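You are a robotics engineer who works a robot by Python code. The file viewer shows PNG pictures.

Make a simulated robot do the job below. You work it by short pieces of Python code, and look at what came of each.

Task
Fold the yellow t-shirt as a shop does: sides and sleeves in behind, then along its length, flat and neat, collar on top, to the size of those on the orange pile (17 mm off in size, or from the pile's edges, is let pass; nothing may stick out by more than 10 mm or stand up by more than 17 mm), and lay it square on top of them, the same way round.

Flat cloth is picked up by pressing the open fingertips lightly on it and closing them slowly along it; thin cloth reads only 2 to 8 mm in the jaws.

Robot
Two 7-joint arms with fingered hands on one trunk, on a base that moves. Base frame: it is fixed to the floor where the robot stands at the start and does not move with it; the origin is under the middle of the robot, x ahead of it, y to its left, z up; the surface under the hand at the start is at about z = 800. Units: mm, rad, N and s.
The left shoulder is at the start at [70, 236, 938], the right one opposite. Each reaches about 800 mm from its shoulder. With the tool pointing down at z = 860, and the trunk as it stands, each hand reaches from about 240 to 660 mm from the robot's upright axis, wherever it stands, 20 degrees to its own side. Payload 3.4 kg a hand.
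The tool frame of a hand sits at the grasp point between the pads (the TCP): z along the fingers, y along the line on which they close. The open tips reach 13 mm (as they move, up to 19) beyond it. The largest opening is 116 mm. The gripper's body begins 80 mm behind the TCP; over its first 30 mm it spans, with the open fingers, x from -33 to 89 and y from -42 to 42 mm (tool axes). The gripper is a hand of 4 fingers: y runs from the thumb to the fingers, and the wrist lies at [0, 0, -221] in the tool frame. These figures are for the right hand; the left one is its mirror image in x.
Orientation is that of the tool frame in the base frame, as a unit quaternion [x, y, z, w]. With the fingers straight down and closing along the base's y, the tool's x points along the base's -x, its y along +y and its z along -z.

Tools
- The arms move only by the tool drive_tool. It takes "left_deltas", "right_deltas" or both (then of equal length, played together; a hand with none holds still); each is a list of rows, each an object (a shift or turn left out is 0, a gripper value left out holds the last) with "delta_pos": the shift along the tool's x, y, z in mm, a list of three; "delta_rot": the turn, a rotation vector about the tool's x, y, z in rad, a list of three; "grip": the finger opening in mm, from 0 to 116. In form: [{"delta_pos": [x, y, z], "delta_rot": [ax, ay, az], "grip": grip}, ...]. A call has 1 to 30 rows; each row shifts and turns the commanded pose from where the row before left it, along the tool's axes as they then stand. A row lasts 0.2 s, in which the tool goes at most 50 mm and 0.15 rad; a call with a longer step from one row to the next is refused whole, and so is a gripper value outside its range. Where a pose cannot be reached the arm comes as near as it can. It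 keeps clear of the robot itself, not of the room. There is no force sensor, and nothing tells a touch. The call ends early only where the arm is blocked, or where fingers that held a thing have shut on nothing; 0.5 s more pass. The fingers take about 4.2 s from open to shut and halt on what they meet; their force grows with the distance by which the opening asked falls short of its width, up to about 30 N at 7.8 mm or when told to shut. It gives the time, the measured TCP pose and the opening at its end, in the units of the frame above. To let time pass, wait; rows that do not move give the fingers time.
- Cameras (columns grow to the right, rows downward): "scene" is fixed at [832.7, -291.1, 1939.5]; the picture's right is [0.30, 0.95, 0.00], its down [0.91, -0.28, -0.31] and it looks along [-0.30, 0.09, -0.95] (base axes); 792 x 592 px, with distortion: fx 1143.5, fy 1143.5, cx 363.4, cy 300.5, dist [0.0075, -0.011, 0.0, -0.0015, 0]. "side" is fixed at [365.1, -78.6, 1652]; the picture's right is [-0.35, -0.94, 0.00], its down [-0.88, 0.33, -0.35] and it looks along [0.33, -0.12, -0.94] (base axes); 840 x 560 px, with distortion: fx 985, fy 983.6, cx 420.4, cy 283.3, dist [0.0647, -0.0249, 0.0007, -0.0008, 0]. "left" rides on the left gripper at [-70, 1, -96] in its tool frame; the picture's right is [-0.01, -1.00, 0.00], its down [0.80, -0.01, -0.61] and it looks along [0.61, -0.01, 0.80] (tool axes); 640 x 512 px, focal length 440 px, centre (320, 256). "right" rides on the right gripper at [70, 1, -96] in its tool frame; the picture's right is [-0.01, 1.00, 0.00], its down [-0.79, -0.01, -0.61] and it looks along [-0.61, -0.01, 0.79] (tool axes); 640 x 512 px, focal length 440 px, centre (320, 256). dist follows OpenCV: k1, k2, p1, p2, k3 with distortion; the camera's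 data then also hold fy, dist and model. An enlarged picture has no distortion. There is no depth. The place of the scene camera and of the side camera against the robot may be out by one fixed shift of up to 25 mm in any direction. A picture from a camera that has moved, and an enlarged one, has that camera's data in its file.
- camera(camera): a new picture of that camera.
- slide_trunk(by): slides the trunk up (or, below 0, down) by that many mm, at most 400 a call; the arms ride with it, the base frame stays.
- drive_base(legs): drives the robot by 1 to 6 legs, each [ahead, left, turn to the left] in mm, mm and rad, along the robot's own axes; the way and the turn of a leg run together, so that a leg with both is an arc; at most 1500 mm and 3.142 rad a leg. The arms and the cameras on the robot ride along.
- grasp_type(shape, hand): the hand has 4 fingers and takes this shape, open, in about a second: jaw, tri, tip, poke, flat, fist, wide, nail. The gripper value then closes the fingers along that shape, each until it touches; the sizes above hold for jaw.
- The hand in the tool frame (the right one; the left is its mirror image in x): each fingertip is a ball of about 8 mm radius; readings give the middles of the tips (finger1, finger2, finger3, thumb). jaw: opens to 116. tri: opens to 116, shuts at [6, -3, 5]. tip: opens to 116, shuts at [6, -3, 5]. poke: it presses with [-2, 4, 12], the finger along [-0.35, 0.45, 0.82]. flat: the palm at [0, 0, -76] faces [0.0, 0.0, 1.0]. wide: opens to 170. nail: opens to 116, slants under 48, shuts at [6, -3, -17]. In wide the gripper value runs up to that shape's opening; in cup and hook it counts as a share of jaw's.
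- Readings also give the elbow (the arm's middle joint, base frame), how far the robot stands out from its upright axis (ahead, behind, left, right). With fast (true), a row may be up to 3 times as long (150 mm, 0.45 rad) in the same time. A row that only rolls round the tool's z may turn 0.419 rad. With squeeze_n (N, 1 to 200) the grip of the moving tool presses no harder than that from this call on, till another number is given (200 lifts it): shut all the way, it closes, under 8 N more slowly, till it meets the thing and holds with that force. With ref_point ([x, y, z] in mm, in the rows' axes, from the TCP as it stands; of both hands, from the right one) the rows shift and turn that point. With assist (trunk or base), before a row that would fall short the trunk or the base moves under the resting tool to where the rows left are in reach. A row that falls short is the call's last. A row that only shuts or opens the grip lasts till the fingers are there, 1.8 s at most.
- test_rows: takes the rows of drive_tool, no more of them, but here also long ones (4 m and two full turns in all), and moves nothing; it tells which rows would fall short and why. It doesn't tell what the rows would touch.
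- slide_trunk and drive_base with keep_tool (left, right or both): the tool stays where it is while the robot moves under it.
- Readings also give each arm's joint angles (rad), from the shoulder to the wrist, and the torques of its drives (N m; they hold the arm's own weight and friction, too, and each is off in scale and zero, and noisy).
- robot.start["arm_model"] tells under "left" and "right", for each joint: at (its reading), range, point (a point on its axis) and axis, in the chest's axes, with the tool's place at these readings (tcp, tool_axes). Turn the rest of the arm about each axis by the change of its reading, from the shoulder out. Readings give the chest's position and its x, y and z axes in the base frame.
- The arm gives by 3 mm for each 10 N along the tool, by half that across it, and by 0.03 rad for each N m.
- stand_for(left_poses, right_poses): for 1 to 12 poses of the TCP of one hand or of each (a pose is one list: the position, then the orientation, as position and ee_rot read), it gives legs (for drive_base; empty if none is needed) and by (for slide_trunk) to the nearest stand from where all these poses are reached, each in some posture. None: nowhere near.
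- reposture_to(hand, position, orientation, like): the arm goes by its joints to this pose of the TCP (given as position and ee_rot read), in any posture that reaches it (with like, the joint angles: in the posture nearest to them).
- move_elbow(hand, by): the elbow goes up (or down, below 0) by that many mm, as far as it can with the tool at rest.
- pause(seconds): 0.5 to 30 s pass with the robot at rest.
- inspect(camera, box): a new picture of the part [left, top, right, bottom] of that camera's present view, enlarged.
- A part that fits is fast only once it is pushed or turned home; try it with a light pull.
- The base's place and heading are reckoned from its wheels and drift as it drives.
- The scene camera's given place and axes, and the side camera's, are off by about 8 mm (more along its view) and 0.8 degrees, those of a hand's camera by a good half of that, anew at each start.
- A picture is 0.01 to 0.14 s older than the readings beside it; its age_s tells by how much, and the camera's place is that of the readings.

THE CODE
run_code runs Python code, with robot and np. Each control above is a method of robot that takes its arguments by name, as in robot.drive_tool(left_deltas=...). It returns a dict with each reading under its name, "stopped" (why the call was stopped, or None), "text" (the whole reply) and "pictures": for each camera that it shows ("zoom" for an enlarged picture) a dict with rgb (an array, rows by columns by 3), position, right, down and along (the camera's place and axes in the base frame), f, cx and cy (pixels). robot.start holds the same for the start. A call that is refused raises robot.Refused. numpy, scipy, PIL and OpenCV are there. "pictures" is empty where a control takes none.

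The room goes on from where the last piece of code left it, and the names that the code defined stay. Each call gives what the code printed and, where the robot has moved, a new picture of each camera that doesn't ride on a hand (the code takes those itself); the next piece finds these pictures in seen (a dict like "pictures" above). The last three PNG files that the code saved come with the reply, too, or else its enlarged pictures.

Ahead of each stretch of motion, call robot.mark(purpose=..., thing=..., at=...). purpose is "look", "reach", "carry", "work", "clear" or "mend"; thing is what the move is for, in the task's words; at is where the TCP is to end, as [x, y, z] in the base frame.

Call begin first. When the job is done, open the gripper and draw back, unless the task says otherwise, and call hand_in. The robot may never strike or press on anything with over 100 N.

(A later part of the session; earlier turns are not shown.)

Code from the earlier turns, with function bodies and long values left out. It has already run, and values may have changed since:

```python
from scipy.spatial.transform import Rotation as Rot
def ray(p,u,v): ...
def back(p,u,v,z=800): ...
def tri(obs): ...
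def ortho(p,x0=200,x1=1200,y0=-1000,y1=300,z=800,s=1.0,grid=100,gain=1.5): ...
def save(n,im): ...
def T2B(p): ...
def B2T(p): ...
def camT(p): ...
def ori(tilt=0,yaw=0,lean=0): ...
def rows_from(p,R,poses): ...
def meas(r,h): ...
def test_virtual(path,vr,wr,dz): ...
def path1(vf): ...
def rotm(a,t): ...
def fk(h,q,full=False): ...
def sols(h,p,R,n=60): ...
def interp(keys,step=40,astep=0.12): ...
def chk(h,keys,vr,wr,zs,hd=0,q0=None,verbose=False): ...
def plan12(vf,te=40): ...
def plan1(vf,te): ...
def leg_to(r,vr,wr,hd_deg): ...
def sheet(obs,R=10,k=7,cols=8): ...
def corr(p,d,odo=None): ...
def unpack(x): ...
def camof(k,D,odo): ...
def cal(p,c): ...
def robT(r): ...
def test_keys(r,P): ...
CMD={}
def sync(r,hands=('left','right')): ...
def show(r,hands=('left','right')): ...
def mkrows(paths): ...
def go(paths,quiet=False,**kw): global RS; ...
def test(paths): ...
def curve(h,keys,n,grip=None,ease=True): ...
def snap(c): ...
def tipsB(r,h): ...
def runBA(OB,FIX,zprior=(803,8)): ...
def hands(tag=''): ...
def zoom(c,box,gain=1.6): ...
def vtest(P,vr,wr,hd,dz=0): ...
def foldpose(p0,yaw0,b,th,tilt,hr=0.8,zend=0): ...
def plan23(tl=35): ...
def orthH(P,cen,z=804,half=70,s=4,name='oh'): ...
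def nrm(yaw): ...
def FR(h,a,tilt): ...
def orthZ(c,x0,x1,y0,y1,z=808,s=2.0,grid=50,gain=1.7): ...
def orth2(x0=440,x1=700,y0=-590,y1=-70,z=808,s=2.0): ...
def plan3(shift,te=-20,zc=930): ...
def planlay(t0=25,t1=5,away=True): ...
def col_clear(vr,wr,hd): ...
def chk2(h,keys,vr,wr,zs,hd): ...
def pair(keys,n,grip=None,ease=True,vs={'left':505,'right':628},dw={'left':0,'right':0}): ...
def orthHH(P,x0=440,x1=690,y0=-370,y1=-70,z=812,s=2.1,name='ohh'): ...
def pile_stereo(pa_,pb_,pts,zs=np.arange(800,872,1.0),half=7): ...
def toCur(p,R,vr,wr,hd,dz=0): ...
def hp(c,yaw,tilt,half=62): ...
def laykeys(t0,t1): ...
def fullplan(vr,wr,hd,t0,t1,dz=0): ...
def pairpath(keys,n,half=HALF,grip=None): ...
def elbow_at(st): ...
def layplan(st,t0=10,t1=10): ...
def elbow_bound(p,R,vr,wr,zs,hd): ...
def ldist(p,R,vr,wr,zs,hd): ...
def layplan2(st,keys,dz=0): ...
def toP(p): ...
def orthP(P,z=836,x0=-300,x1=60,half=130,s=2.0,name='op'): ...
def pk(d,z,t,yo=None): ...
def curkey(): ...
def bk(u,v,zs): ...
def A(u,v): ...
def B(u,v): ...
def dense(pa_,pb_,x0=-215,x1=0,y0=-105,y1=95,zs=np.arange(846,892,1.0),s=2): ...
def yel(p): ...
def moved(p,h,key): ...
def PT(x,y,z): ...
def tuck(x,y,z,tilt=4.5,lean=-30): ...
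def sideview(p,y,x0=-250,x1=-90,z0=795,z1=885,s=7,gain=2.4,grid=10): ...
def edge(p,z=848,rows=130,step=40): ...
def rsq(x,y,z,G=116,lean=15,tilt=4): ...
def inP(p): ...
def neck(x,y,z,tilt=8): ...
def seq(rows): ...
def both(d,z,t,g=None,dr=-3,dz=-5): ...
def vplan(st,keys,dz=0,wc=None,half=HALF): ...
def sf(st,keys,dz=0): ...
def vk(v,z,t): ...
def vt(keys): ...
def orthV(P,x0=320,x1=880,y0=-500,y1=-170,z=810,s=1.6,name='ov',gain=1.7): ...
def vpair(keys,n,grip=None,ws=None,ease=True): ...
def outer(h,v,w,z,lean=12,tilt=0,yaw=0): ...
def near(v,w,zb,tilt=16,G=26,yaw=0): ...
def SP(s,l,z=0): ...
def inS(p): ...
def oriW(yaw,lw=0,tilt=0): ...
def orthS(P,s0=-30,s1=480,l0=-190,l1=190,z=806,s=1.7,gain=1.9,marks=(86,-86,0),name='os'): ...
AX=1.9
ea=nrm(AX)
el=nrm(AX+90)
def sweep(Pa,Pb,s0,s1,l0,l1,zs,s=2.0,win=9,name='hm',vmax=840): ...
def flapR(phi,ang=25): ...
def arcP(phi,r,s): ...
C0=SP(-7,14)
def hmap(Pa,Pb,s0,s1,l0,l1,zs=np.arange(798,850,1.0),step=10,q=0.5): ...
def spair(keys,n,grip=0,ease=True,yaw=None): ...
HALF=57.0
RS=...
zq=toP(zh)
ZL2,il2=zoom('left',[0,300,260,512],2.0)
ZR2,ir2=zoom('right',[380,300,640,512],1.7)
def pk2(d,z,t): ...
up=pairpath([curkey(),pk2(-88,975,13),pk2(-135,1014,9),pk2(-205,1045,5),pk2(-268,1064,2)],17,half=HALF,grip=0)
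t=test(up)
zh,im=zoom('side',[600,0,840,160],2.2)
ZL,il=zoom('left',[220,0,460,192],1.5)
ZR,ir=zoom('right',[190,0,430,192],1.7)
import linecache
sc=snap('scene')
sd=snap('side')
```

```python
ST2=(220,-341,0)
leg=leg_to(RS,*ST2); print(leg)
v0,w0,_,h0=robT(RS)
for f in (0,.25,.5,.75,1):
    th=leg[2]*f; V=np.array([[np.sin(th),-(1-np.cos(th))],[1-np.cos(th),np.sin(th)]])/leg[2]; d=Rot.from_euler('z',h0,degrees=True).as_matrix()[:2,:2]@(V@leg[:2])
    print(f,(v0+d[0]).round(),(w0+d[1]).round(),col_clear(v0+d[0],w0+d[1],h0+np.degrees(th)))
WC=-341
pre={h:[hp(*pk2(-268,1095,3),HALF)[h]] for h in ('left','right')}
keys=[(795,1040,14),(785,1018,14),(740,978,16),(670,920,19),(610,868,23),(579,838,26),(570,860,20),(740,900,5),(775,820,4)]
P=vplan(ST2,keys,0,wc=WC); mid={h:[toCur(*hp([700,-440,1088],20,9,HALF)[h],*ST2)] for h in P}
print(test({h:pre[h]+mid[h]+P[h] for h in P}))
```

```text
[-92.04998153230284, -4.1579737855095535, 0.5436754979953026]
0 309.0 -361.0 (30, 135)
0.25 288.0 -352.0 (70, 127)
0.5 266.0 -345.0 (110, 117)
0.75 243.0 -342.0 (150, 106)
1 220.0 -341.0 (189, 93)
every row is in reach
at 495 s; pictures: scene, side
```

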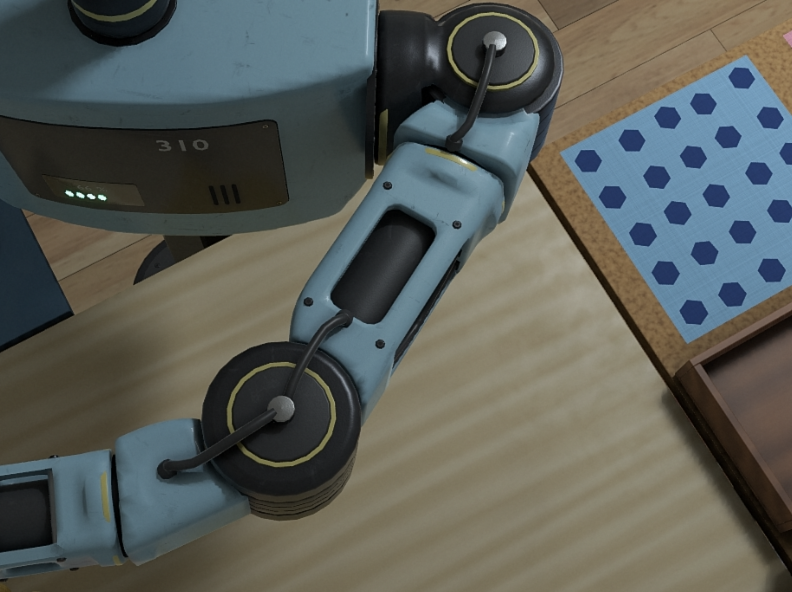

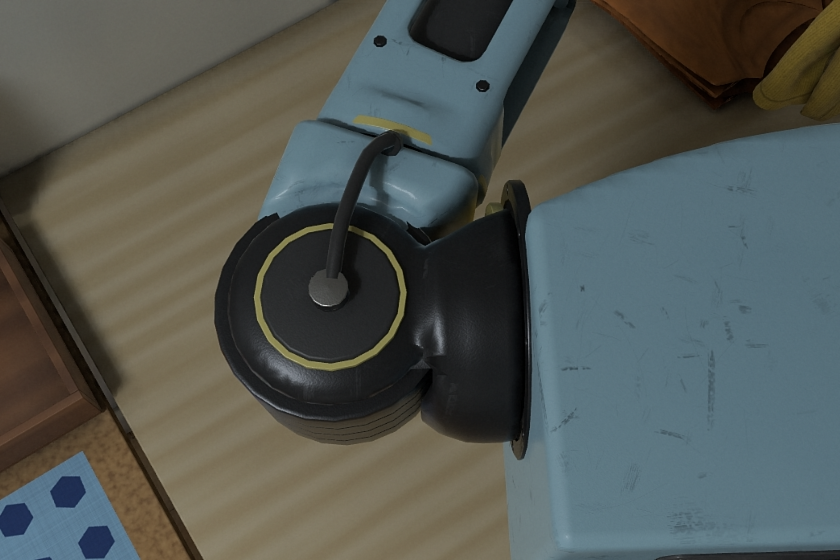

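```python
robot.mark(purpose='mend',thing='yellow t-shirt, carry it back to the free table to close its hem',at=T2B([579,-284,838]).tolist())
paths=pairpath([curkey(),pk2(-268,1095,3)],5,half=HALF)
t=test(paths); print(t)
if 'every row' in t:
    go(paths,quiet=True)
    RS=robot.drive_base(legs=[leg]); print(RS['stopped'],robT(RS)); sync(RS); show(RS)
    k0=curkey(); print(k0, np.linalg.norm(CMD['left'][0]-CMD['right'][0]))
    paths=pairpath([k0,([712,-440,1085],20,9),([775,WC,1052],0,13)],12,half=HALF)
    t=test(paths); print(t)
    if 'every row' in t: go(paths)
    P3=hands()
```

```text
every row is in reach
None (np.float64(216.4352450689005), np.float64(-340.0120655093948), 1244.6, np.float64(1.2790997446005083))
left t 498.8 pos [ 633.3 -509.3 1094.9] err [0. 0. 0.] rot [0. 0. 0.] gap 0.0
    tips [[-18.1, 9.3, 6.2], [18.9, 9.3, 4.5], [18.9, -8.9, 5.9], [-17.5, -7.4, 3.9]] q [1.72, -0.38, -1.48, 0.98, -1.52, 1.7, 2.15] tq [12.05, 1.1, 5.03, -0.25, -0.15, 0.13, 0.1]
right t 498.8 pos [ 716.  -588.1 1095.2] err [0. 0. 0.] rot [0. 0. 0.] gap 0.0
    tips [[19.5, 10.5, 6.4], [-19.0, 10.3, 6.0], [-18.4, -7.3, 5.3], [18.8, -5.2, 5.5]] q [2.16, 0.92, -2.1, 1.74, -1.23, 1.43, -0.08] tq [9.73, -3.23, 6.53, -2.04, -0.07, -0.07, -0.01]
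(array([ 674.692, -548.726, 1095.05 ]), np.float64(46.37503199108494), np.float64(2.7229313811867226)) 114.25502177147405
every row is in reach
left t 503.0 pos [ 775.2 -284.3 1051.9] err [ 0.2 -0.3 -0.1] rot [0.004 0.001 0.005] gap 0.0
    tips [[-18.1, 9.3, 6.2], [18.9, 9.3, 4.5], [18.9, -8.9, 5.9], [-19.3, -6.8, 3.0]] q [1.64, 0.35, -1.59, 1.43, -1.71, 1.48, 1.08] tq [15.33, -0.23, 6.23, -0.37, -0.5, 0.0, -0.08]
right t 503.0 pos [ 775.4 -398.2 1051.4] err [ 0.4 -0.2 -0.6] rot [-0.001  0.     0.003] gap 0.0
    tips [[19.5, 10.5, 6.4], [-19.0, 10.3, 6.0], [-18.4, -7.3, 5.3], [18.8, -5.2, 5.5]] q [2.01, 0.32, -2.09, 1.49, -1.32, 1.16, 1.08] tq [12.75, 0.96, 5.54, -2.51, -0.22, -0.08, 0.11]
at 504 s; pictures: scene, side, hands.png
```

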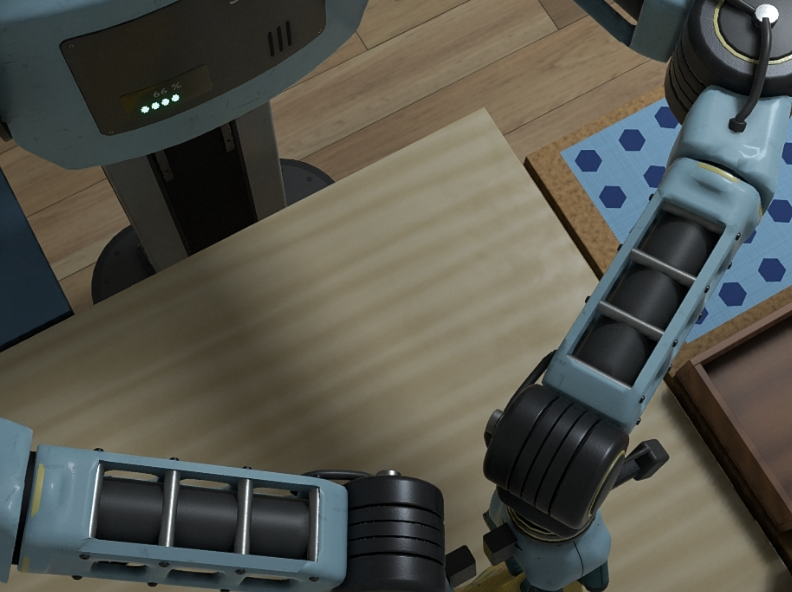

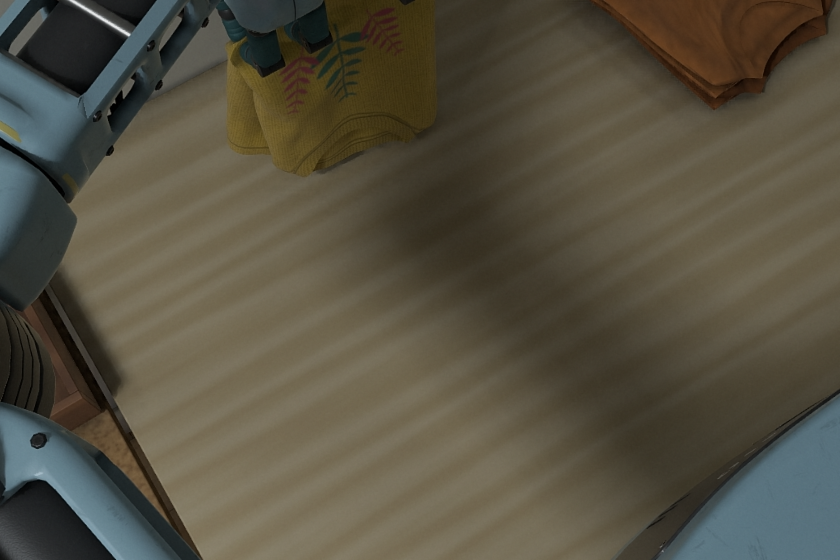

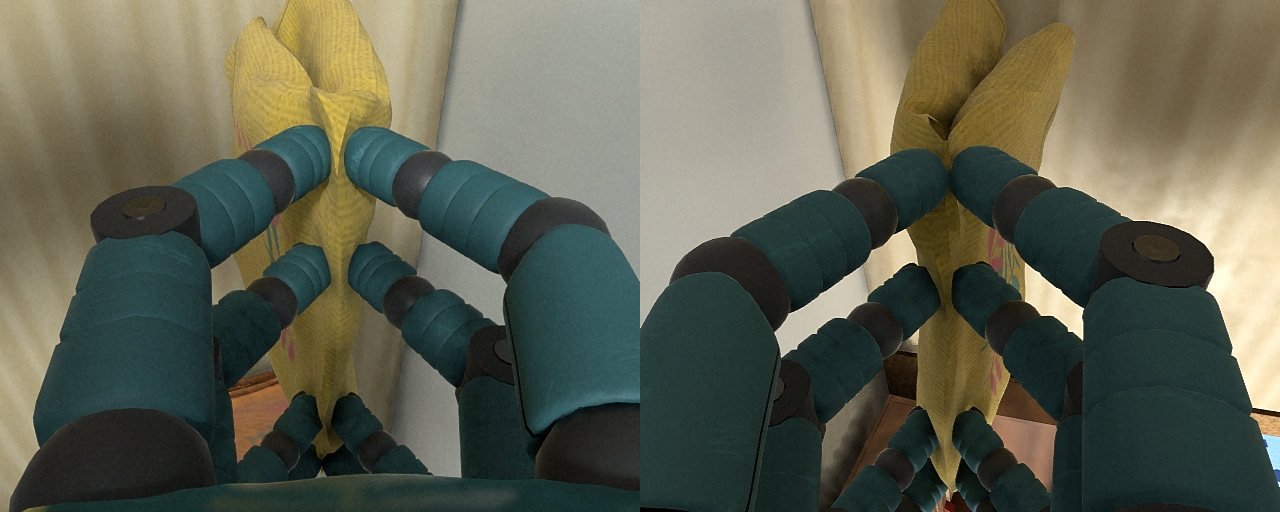

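```python
sd=snap('side'); zs1,im=zoom('side',[200,0,470,200],2.2); save('zb',im)
for u,v in ((305,176),(405,141),(232,150),(437,122)):
    print((u,v),[back(sd,u,v,z).round(0).tolist() for z in (830,845,860)])
```

```text
(305, 176) [[767.0, -288.0, 830.0], [759.0, -285.0, 845.0], [752.0, -283.0, 860.0]]
(405, 141) [[748.0, -387.0, 830.0], [741.0, -383.0, 845.0], [734.0, -379.0, 860.0]]
(232, 150) [[827.0, -243.0, 830.0], [819.0, -242.0, 845.0], [810.0, -240.0, 860.0]]
(437, 122) [[749.0, -424.0, 830.0], [742.0, -419.0, 845.0], [735.0, -414.0, 860.0]]
at 504 s; pictures: zb.png
```

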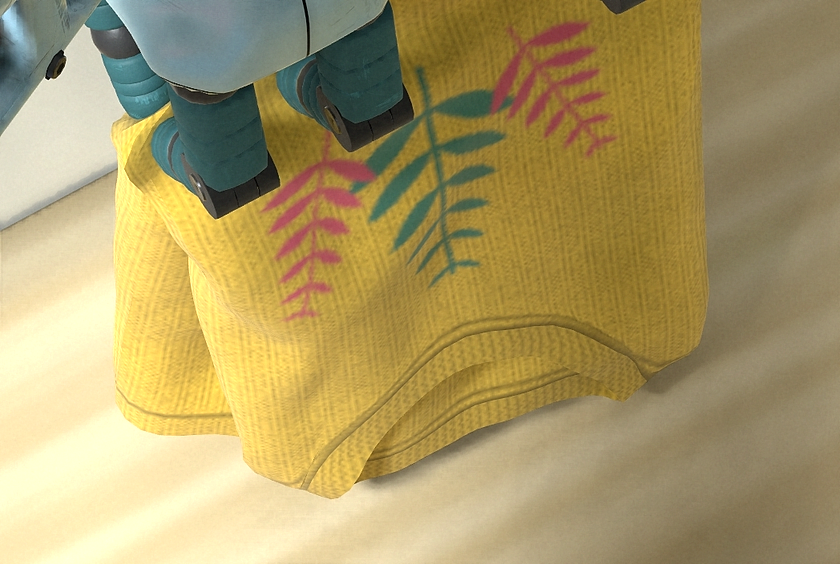

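```python
robot.mark(purpose='mend',thing='yellow t-shirt, lay it face down to close its hem',at=T2B([582,-284,838]).tolist())
paths=pairpath([curkey(),vk(803,1034,15),vk(795,1016,15),vk(740,996,16),vk(682,960,18),vk(634,912,21),vk(598,866,24),vk(582,839,26)],22,half=HALF)
t=test(paths); print(t)
if 'every row' in t: go(paths)
P3=hands()
zs1,im=zoom('side',[210,60,540,330],2.0); save('zb',im)
```

```text
every row is in reach
left t 508.6 pos [ 581.4 -284.1  839.6] err [-0.6 -0.1  0.6] rot [-0.     0.     0.001] gap 0.0
    tips [[-18.1, 9.3, 6.2], [18.9, 9.3, 4.5], [18.4, -10.6, 6.1], [-19.3, -6.8, 3.0]] q [1.26, 0.45, -2.03, 2.11, -2.6, 1.38, 1.92] tq [10.01, -0.96, 4.87, 2.75, -0.6, 0.24, -0.14]
right t 508.6 pos [ 581.6 -397.9  839.6] err [-0.4  0.1  0.6] rot [ 0.    -0.001  0.004] gap 0.0
    tips [[19.5, 10.5, 6.4], [-18.5, 9.8, 4.8], [-18.4, -7.3, 5.3], [18.8, -5.2, 5.5]] q [1.64, 0.22, -2.38, 2.14, -2.44, 1.15, 2.3] tq [8.48, -0.59, 4.3, 0.57, -0.33, 0.18, 0.07]
at 509 s; pictures: scene, side, hands.png, zb.png
```

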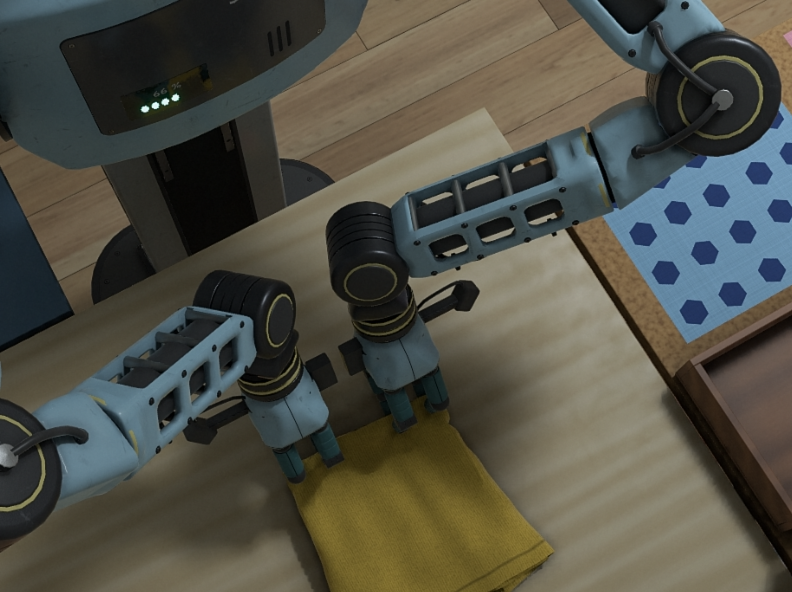

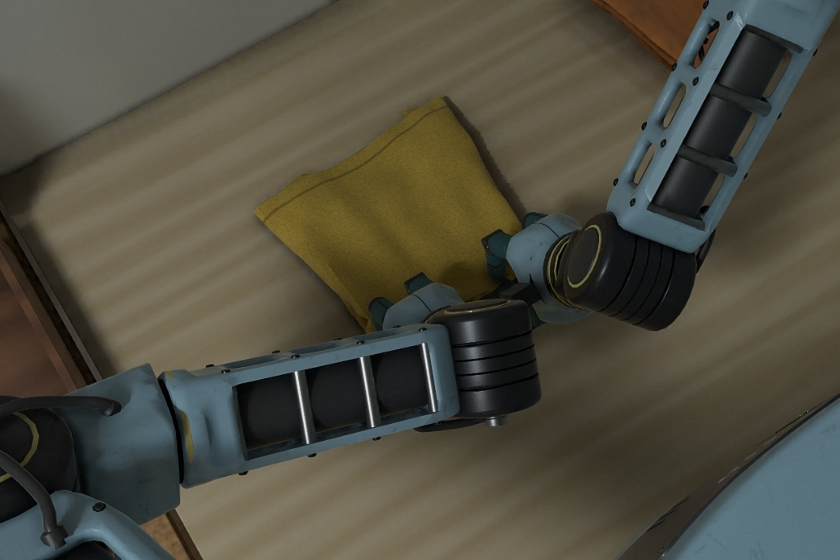

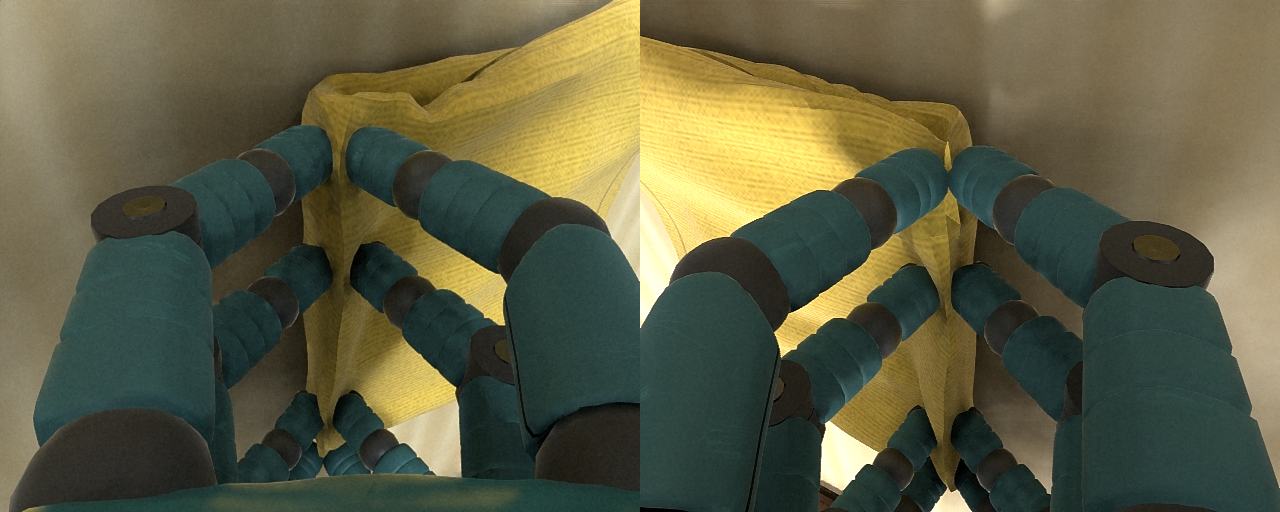

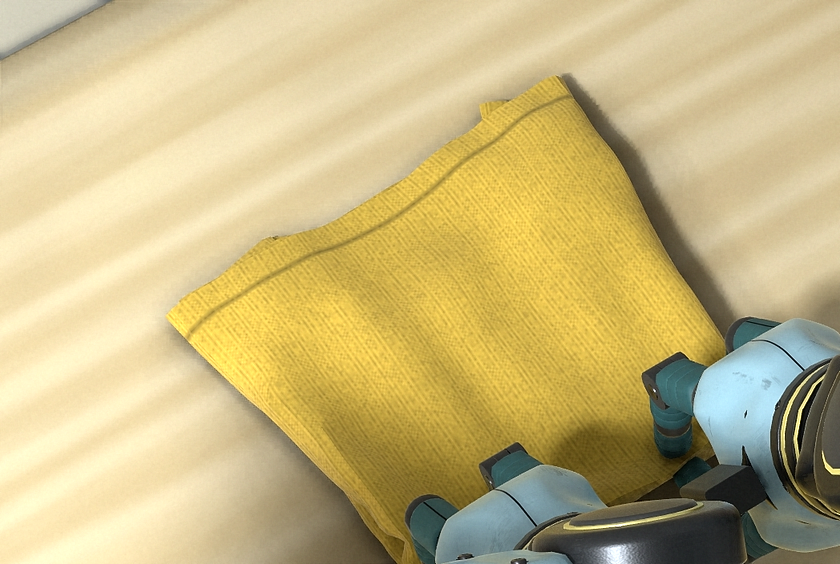

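```python
zc1,im2=zoom('scene',[270,380,570,592],2.0)
orthV([zs1,zc1],x0=560,x1=830,y0=-480,y1=-200,z=820,s=2.3,gain=1.9)
print(C0,AX,ea,el)
```

```text
[ 796.72  -335.545    0.   ] 1.9 [0.999 0.033 0.   ] [-0.033  0.999  0.   ]
at 509 s; pictures: ov.png
```

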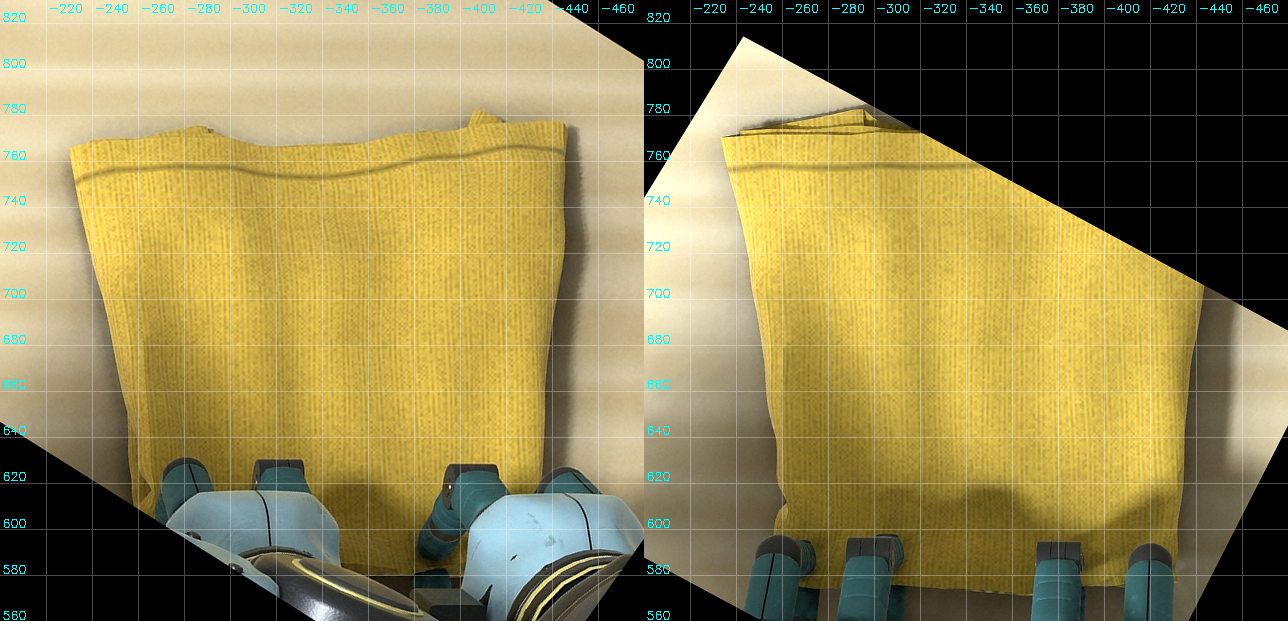

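```python
HC={'left':np.array([746,-285,0.]),'right':np.array([749,-394,0.])}
robot.mark(purpose='mend',thing='yellow t-shirt, let go of the fold and reach for the hem to open it',at=T2B(HC['left']+[0,0,825]).tolist())
rel=[(581,838.5,26,26),(580,838.5,26,26),(579,839,26,26),(577,840,25,26),(575,843,24,26),(574,850,22,26),(576,862,20,26)]
paths={h:[hp(*vk(v,z,t),HALF)[h]+(g,) for v,z,t,g in rel] for h in ('left','right')}
CM0=dict(CMD)
for h in paths: CMD[h]=paths[h][-1][:2]
for h in paths:
    paths[h]+=curve(h,[([615,CMD[h][0][1],892],ori(15,0)),(HC[h]+[-45,0,892],ori(7,0)),(HC[h]+[-5,0,866],ori(4,0))],11,24)
CMD.update(CM0)
t=test(paths); print(t)
if 'every row' in t: go(paths)
P3=hands()
L_,R_=P3['left'],P3['right']
save('oh',np.hstack([ortho(p,x0=660,x1=820,y0=-470,y1=-210,z=820,s=2.4,grid=20,gain=1.5) for p in (L_,R_)]))
```

```text
every row is in reach
left t 512.7 pos [ 740.7 -285.2  865.7] err [-0.3 -0.2 -0.3] rot [-0.003  0.003 -0.003] gap 25.1
    tips [[-19.1, 20.4, 4.6], [19.7, 19.6, 4.3], [18.3, -19.0, 3.8], [-18.6, -20.3, 4.0]] q [1.33, 0.28, -1.73, 1.27, -1.79, 1.25, 1.03] tq [14.1, -0.98, 5.35, 0.84, -0.28, -0.02, 0.05]
right t 512.7 pos [ 743.9 -393.4  865.4] err [-0.1  0.6 -0.6] rot [-0.004 -0.002  0.005] gap 24.2
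    tips [[18.3, 20.6, 3.8], [-18.1, 19.9, 3.6], [-18.5, -20.0, 4.1], [19.3, -19.3, 4.2]] q [1.59, 0.23, -2.12, 1.31, -1.48, 1.02, 1.09] tq [12.55, -0.68, 4.98, -1.27, -0.2, -0.19, 0.11]
at 513 s; pictures: scene, side, hands.png, oh.png
```

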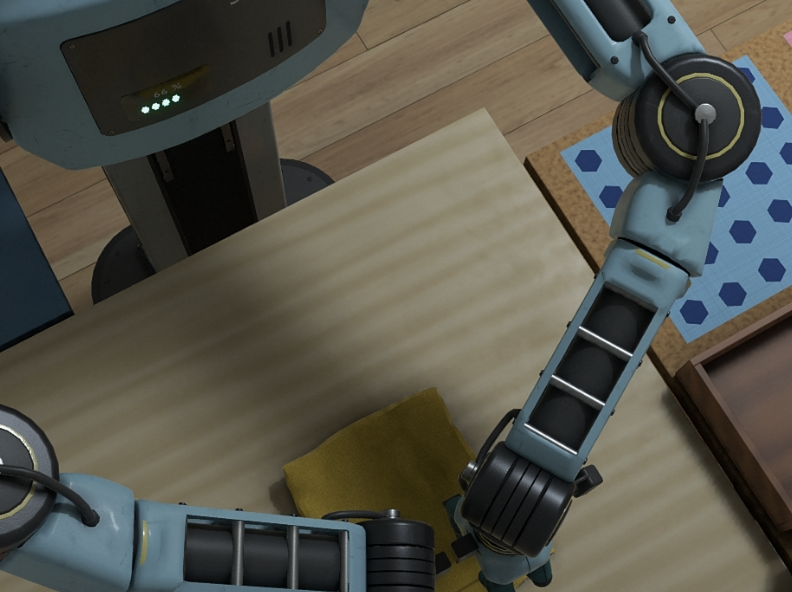

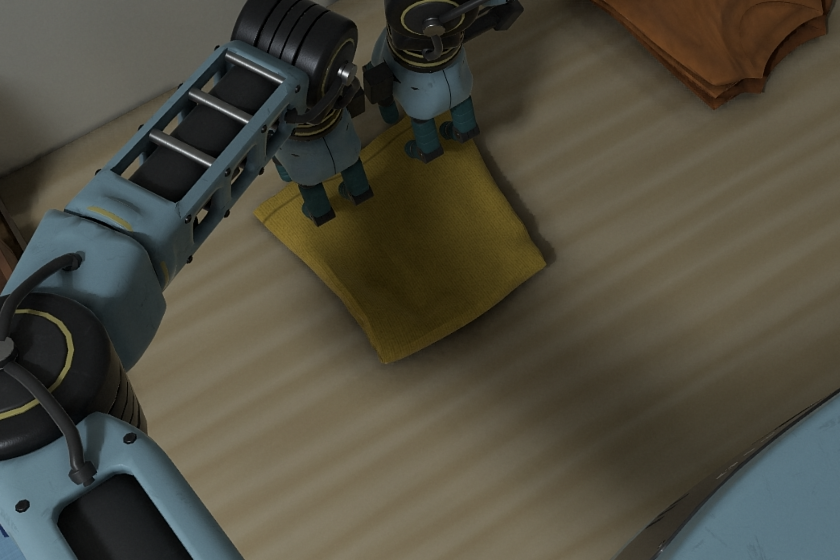

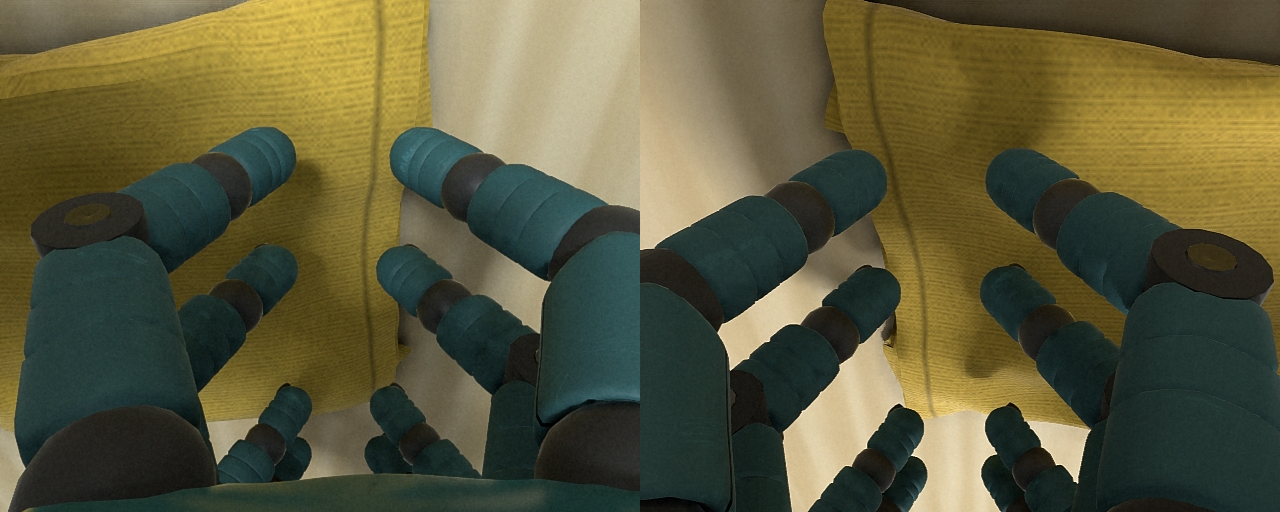

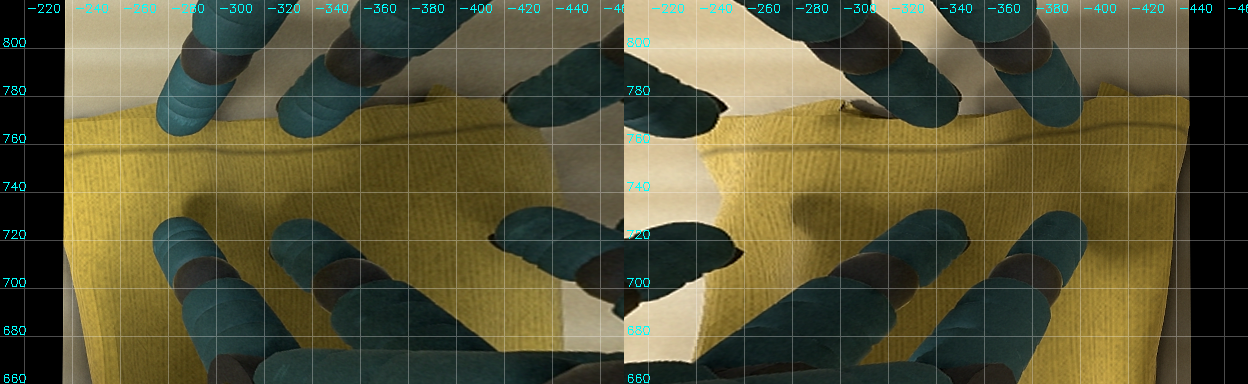

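```python
pts=[(v,w) for v in (760,745,725) for w in (-266,-285,-304,-340,-375,-394,-413)]
for r in pile_stereo(L_,R_,pts,zs=np.arange(802,845,0.5),half=8): print(r)
C0=np.array([786,-341,0.]); AX=0.0; ea=nrm(AX); el=nrm(AX+90); print(ea,el)
hmap(zs1,zc1,20,200,-100,101,zs=np.arange(800,850,1.0),step=20)
```

```text
(760, -266, 825.5, 0.75)
(760, -285, 802.0, 0.7)
(760, -304, 814.0, 0.77)
(760, -340, 815.5, 0.54)
(760, -375, 817.5, 0.8)
(760, -394, 819.0, 0.67)
(760, -413, 821.5, 0.68)
(745, -266, 824.5, 0.38)
(745, -285, 824.0, 0.74)
(745, -304, 829.0, 0.55)
(745, -340, 813.5, 0.57)
(745, -375, 821.0, 0.21)
(745, -394, 824.5, 0.17)
(745, -413, 828.0, 0.5)
(725, -266, 843.0, 0.32)
(725, -285, 841.0, 0.51)
(725, -304, 839.0, 0.15)
(725, -340, 815.5, 0.23)
(725, -375, 812.5, 0.26)
(725, -394, 839.5, 0.52)
(725, -413, 844.5, 0.48)
[1. 0. 0.] [0. 1. 0.]
      101   81   61   41   21    1  -19  -39  -59  -79  -99
  20   15   18   20   18    .    .    .    .    .    .    .
  40   14   18   21   19   13    .    .    .    .    .    .
  60    5   21   21   22   17   17    .    .    .    .    .
  80   11   22   19   25   23   23   21    .   28    .    .
 100   13    .   19   25   26   25   22    .   29   30   17
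 120   17    .   20    .   26   26   24    .   30   30   20
 140   21   21    .   23   26   27   28   27   28   29   24
 160    .   16    .    .    .    .   29    .    .    .   23
 180    .    .    .    .    .    .   28    .    .    .    .
at 513 s; pictures: none, as the robot has not moved
```

```python
HC={'left':np.array([746,-285,0.]),'right':np.array([751,-394,0.])}
robot.mark(purpose='mend',thing='yellow t-shirt, open the length fold by the hem',at=T2B([345,-285,830]).tolist())
R4=ori(4,0)
CM0=dict(CMD)
paths={h:curve(h,[(HC[h]+[0,0,840],R4),(HC[h]+[0,0,824],R4)],6,24) for h in HC}
for h in HC:
    paths[h]+=[(HC[h]+[d,0,z],R4,g) for d,z,g in ((0,823.3,24),(1,823.2,0),(3,823.1,0),(5,823.0,0),(7,822.9,0),(8.5,822.8,0),(9,822.9,0),(9.1,822.8,0),(9,822.9,0),(8.5,826,0),(7,834,0),(3,846,0),(-3,860,0),(-10,872,0))]
t=test(paths); print(t)
if 'every row' in t: go(paths)
P3=hands()
zs1,im=zoom('side',[210,60,540,330],2.0); save('zb',im)
```

```text
every row is in reach
left t 517.2 pos [ 735.7 -284.8  871.9] err [-0.3  0.2 -0.1] rot [-0.004  0.002 -0.004] gap 0.0
    tips [[-19.2, 7.9, 5.8], [18.7, 2.9, 4.8], [19.0, -5.9, 5.1], [-18.5, -6.6, 4.8]] q [1.34, 0.3, -1.72, 1.32, -1.8, 1.27, 1.06] tq [14.69, -0.6, 6.12, 0.26, -0.05, 0.19, -0.01]
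right t 517.2 pos [ 741.4 -393.5  872. ] err [0.4 0.5 0. ] rot [0.001 0.001 0.005] gap 0.0
    tips [[19.0, 13.8, 5.0], [-19.3, 6.4, 6.2], [-19.7, -7.1, 7.1], [18.8, -1.3, 4.6]] q [1.6, 0.25, -2.1, 1.34, -1.48, 1.03, 1.09] tq [12.29, -0.3, 5.44, -1.37, -0.07, -0.03, 0.05]
at 518 s; pictures: scene, side, hands.png, zb.png
```

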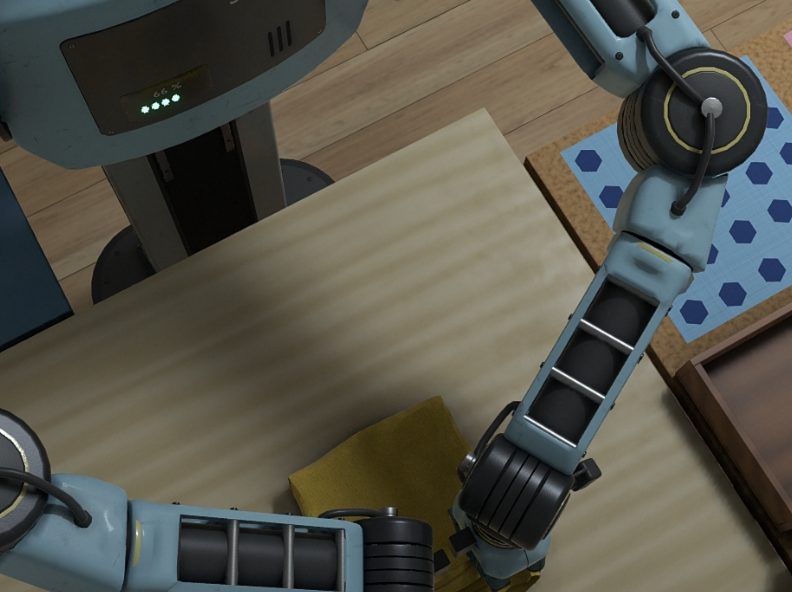

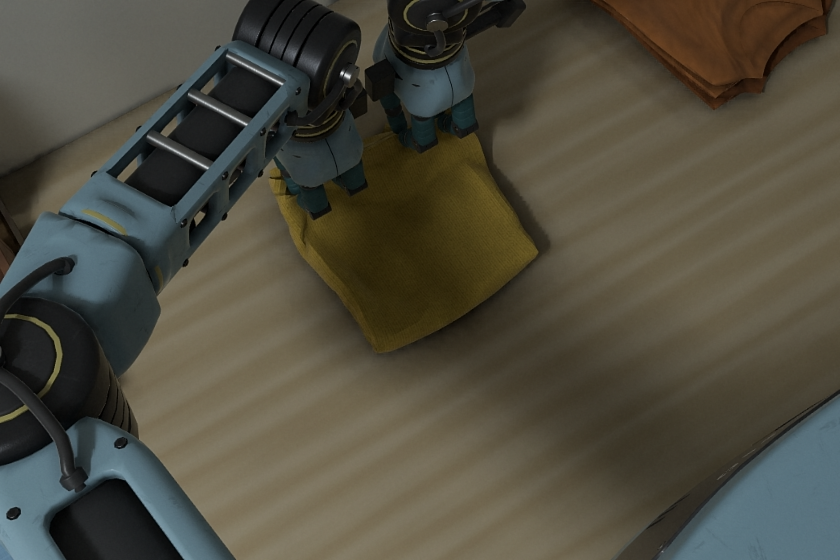

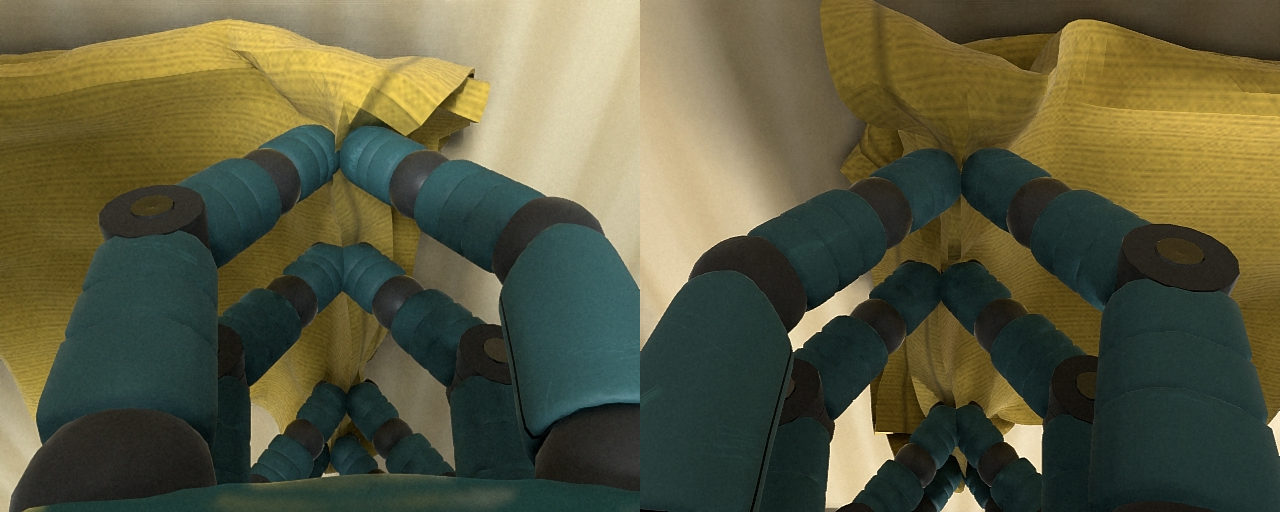

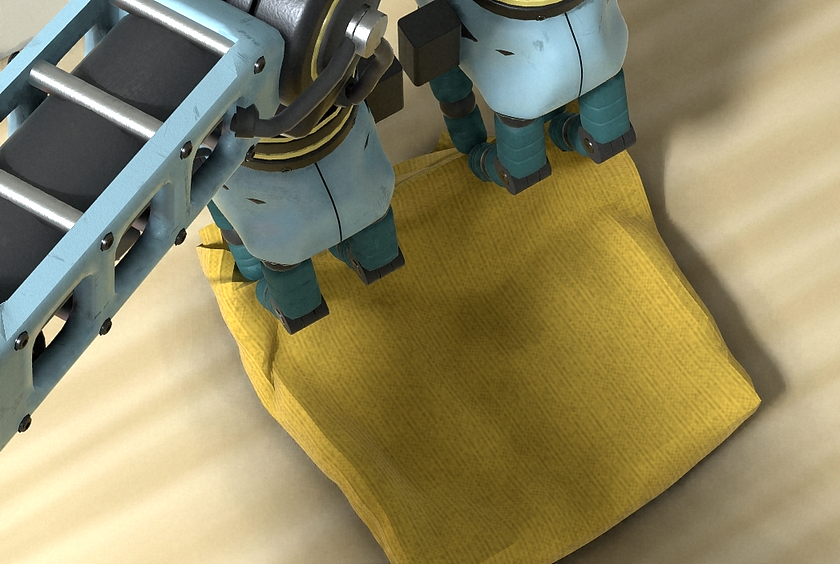

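```python
WS={'left':-286,'right':-395}
paths=vpair([(695,928,3),(660,962,2),(632,978,1)],8,ws=WS)
t=test(paths); print(t)
if 'every row' in t: go(paths)
P3=hands(); orthV([snap('side'),snap('scene')],x0=480,x1=840,s=1.8)
```

```text
every row is in reach
left t 520.2 pos [ 631.8 -285.6  978.7] err [-0.2  0.4  0.7] rot [-0.003 -0.001 -0.004] gap 0.0
    tips [[-19.2, 7.9, 5.8], [18.7, 2.9, 4.8], [19.0, -5.9, 5.1], [-18.5, -6.6, 4.8]] q [1.52, 0.49, -1.65, 1.88, -1.66, 1.48, 1.37] tq [12.05, -0.44, 6.28, -0.14, -0.05, 0.19, -0.03]
right t 520.2 pos [ 632.3 -394.7  977.7] err [ 0.3  0.3 -0.3] rot [-0.001 -0.004  0.001] gap 0.0
    tips [[19.0, 13.8, 5.0], [-18.6, 7.1, 6.6], [-19.7, -7.1, 7.1], [18.8, -1.3, 4.6]] q [1.9, 0.44, -2.05, 1.92, -1.42, 1.16, 1.4] tq [10.43, 0.57, 5.94, -1.25, -0.04, 0.02, 0.03]
at 522 s; pictures: scene, side, hands.png, ov.png
```

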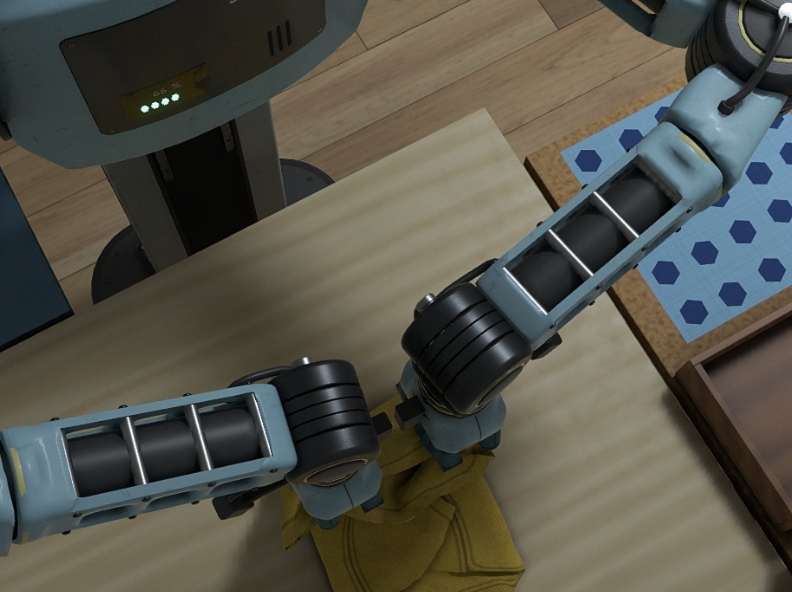

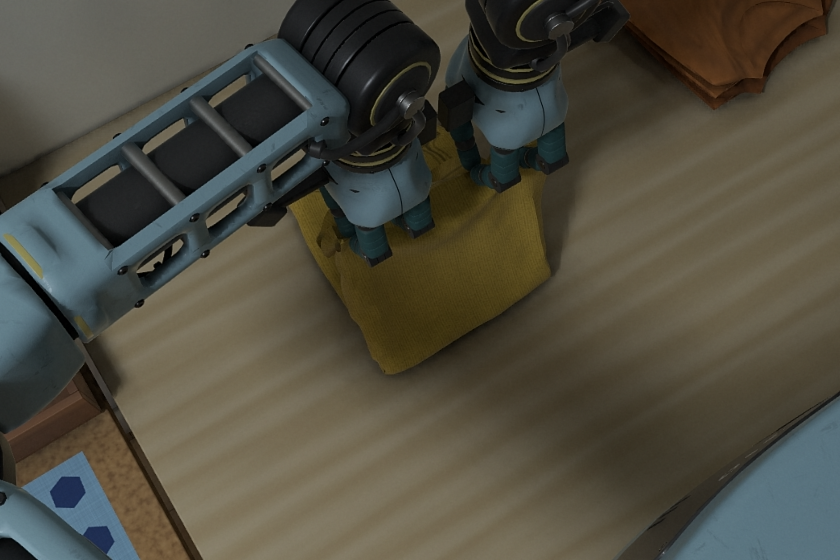

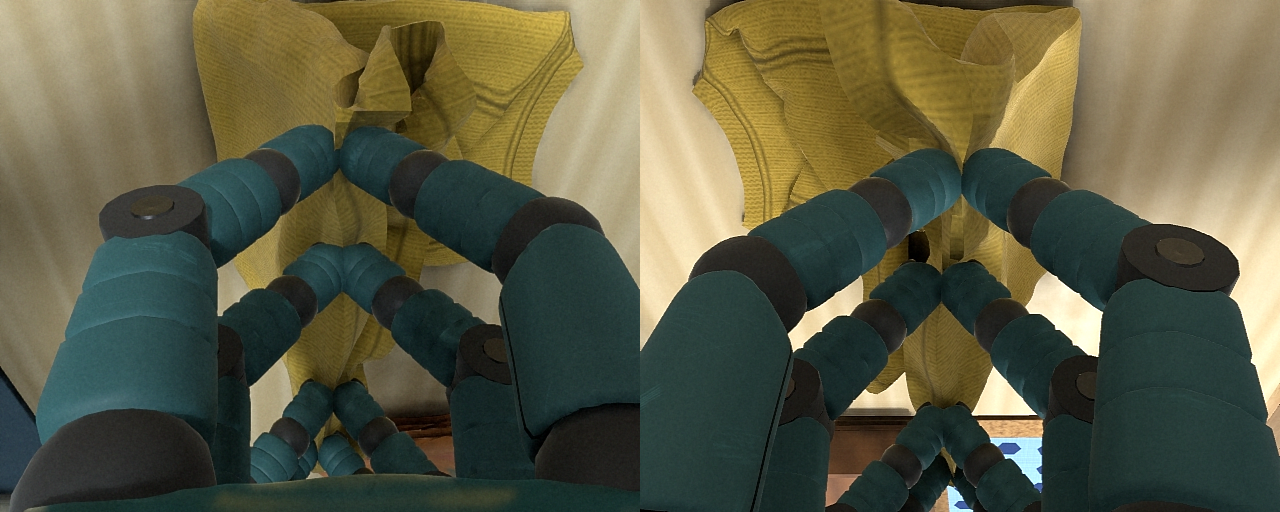

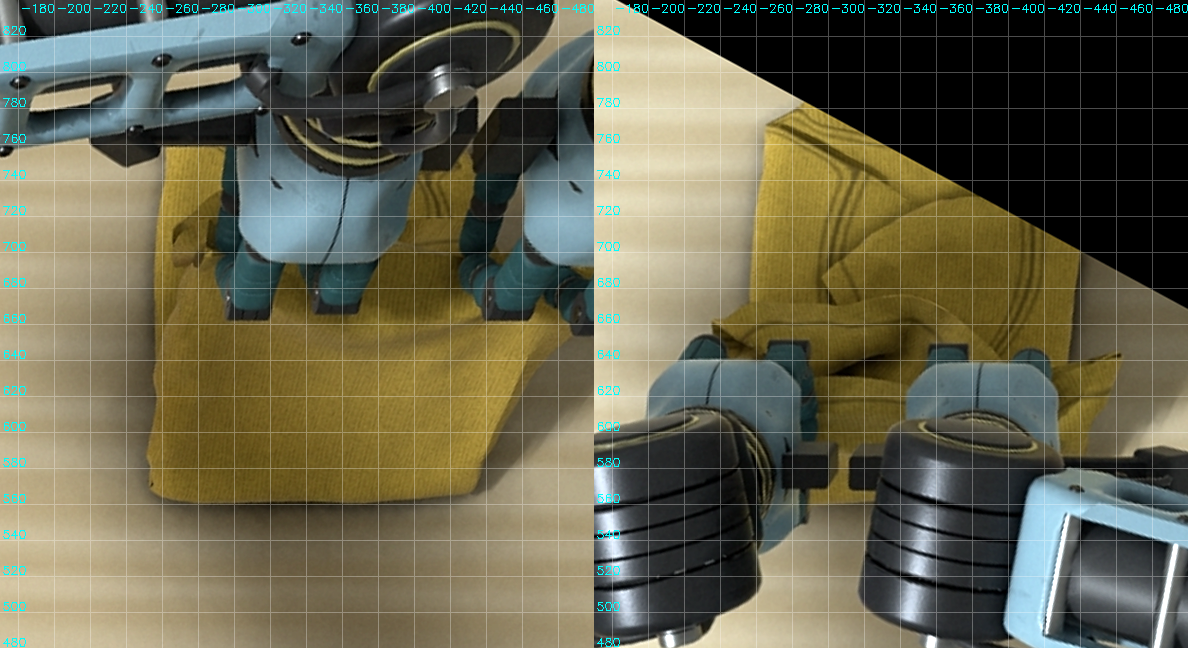

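```python
RS=robot.drive_base(legs=[[-75,0,0]]); print(RS['stopped'],robT(RS)); sync(RS)
WS={h:CMD[h][0][1] for h in WS}; print(WS, CMD['left'][0])
WS={'left':-287,'right':-396}
paths=vpair([(500,966,0),(445,922,1),(402,874,2),(378,846,2)],15,ws=WS)
t=test(paths); print(t)
if 'every row' in t: go(paths)
P3=hands(); orthV([snap('side'),snap('scene')],x0=300,x1=830,s=1.6)
```

```text
None (np.float64(146.63762943863716), np.float64(-342.80721350726697), 1244.6, np.float64(1.221803965087426))
{'left': np.float64(-287.1574032203944), 'right': np.float64(-396.7074937624296)} [ 558.446 -287.157  977.6  ]
every row is in reach
left t 528.5 pos [ 377.  -287.3  846.6] err [-1.  -0.3  0.6] rot [-0.001 -0.002  0.001] gap 0.0
    tips [[-19.2, 7.9, 5.8], [18.7, 2.9, 4.8], [19.0, -5.9, 5.1], [-18.5, -6.6, 4.8]] q [1.24, 0.45, -2.0, 2.26, -2.22, 1.37, 1.93] tq [8.31, -1.15, 4.36, 3.22, -0.22, 0.11, 0.02]
right t 528.5 pos [ 376.7 -395.7  846.9] err [-1.3  0.3  0.9] rot [ 0.003 -0.001  0.001] gap 0.0
    tips [[19.0, 13.8, 5.0], [-18.6, 7.1, 6.6], [-19.7, -7.1, 7.1], [18.8, -1.3, 4.6]] q [1.62, 0.24, -2.3, 2.29, -2.09, 1.03, 2.21] tq [7.55, -0.37, 4.1, 1.66, -0.11, -0.11, 0.1]
at 529 s; pictures: scene, side, hands.png, ov.png
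```

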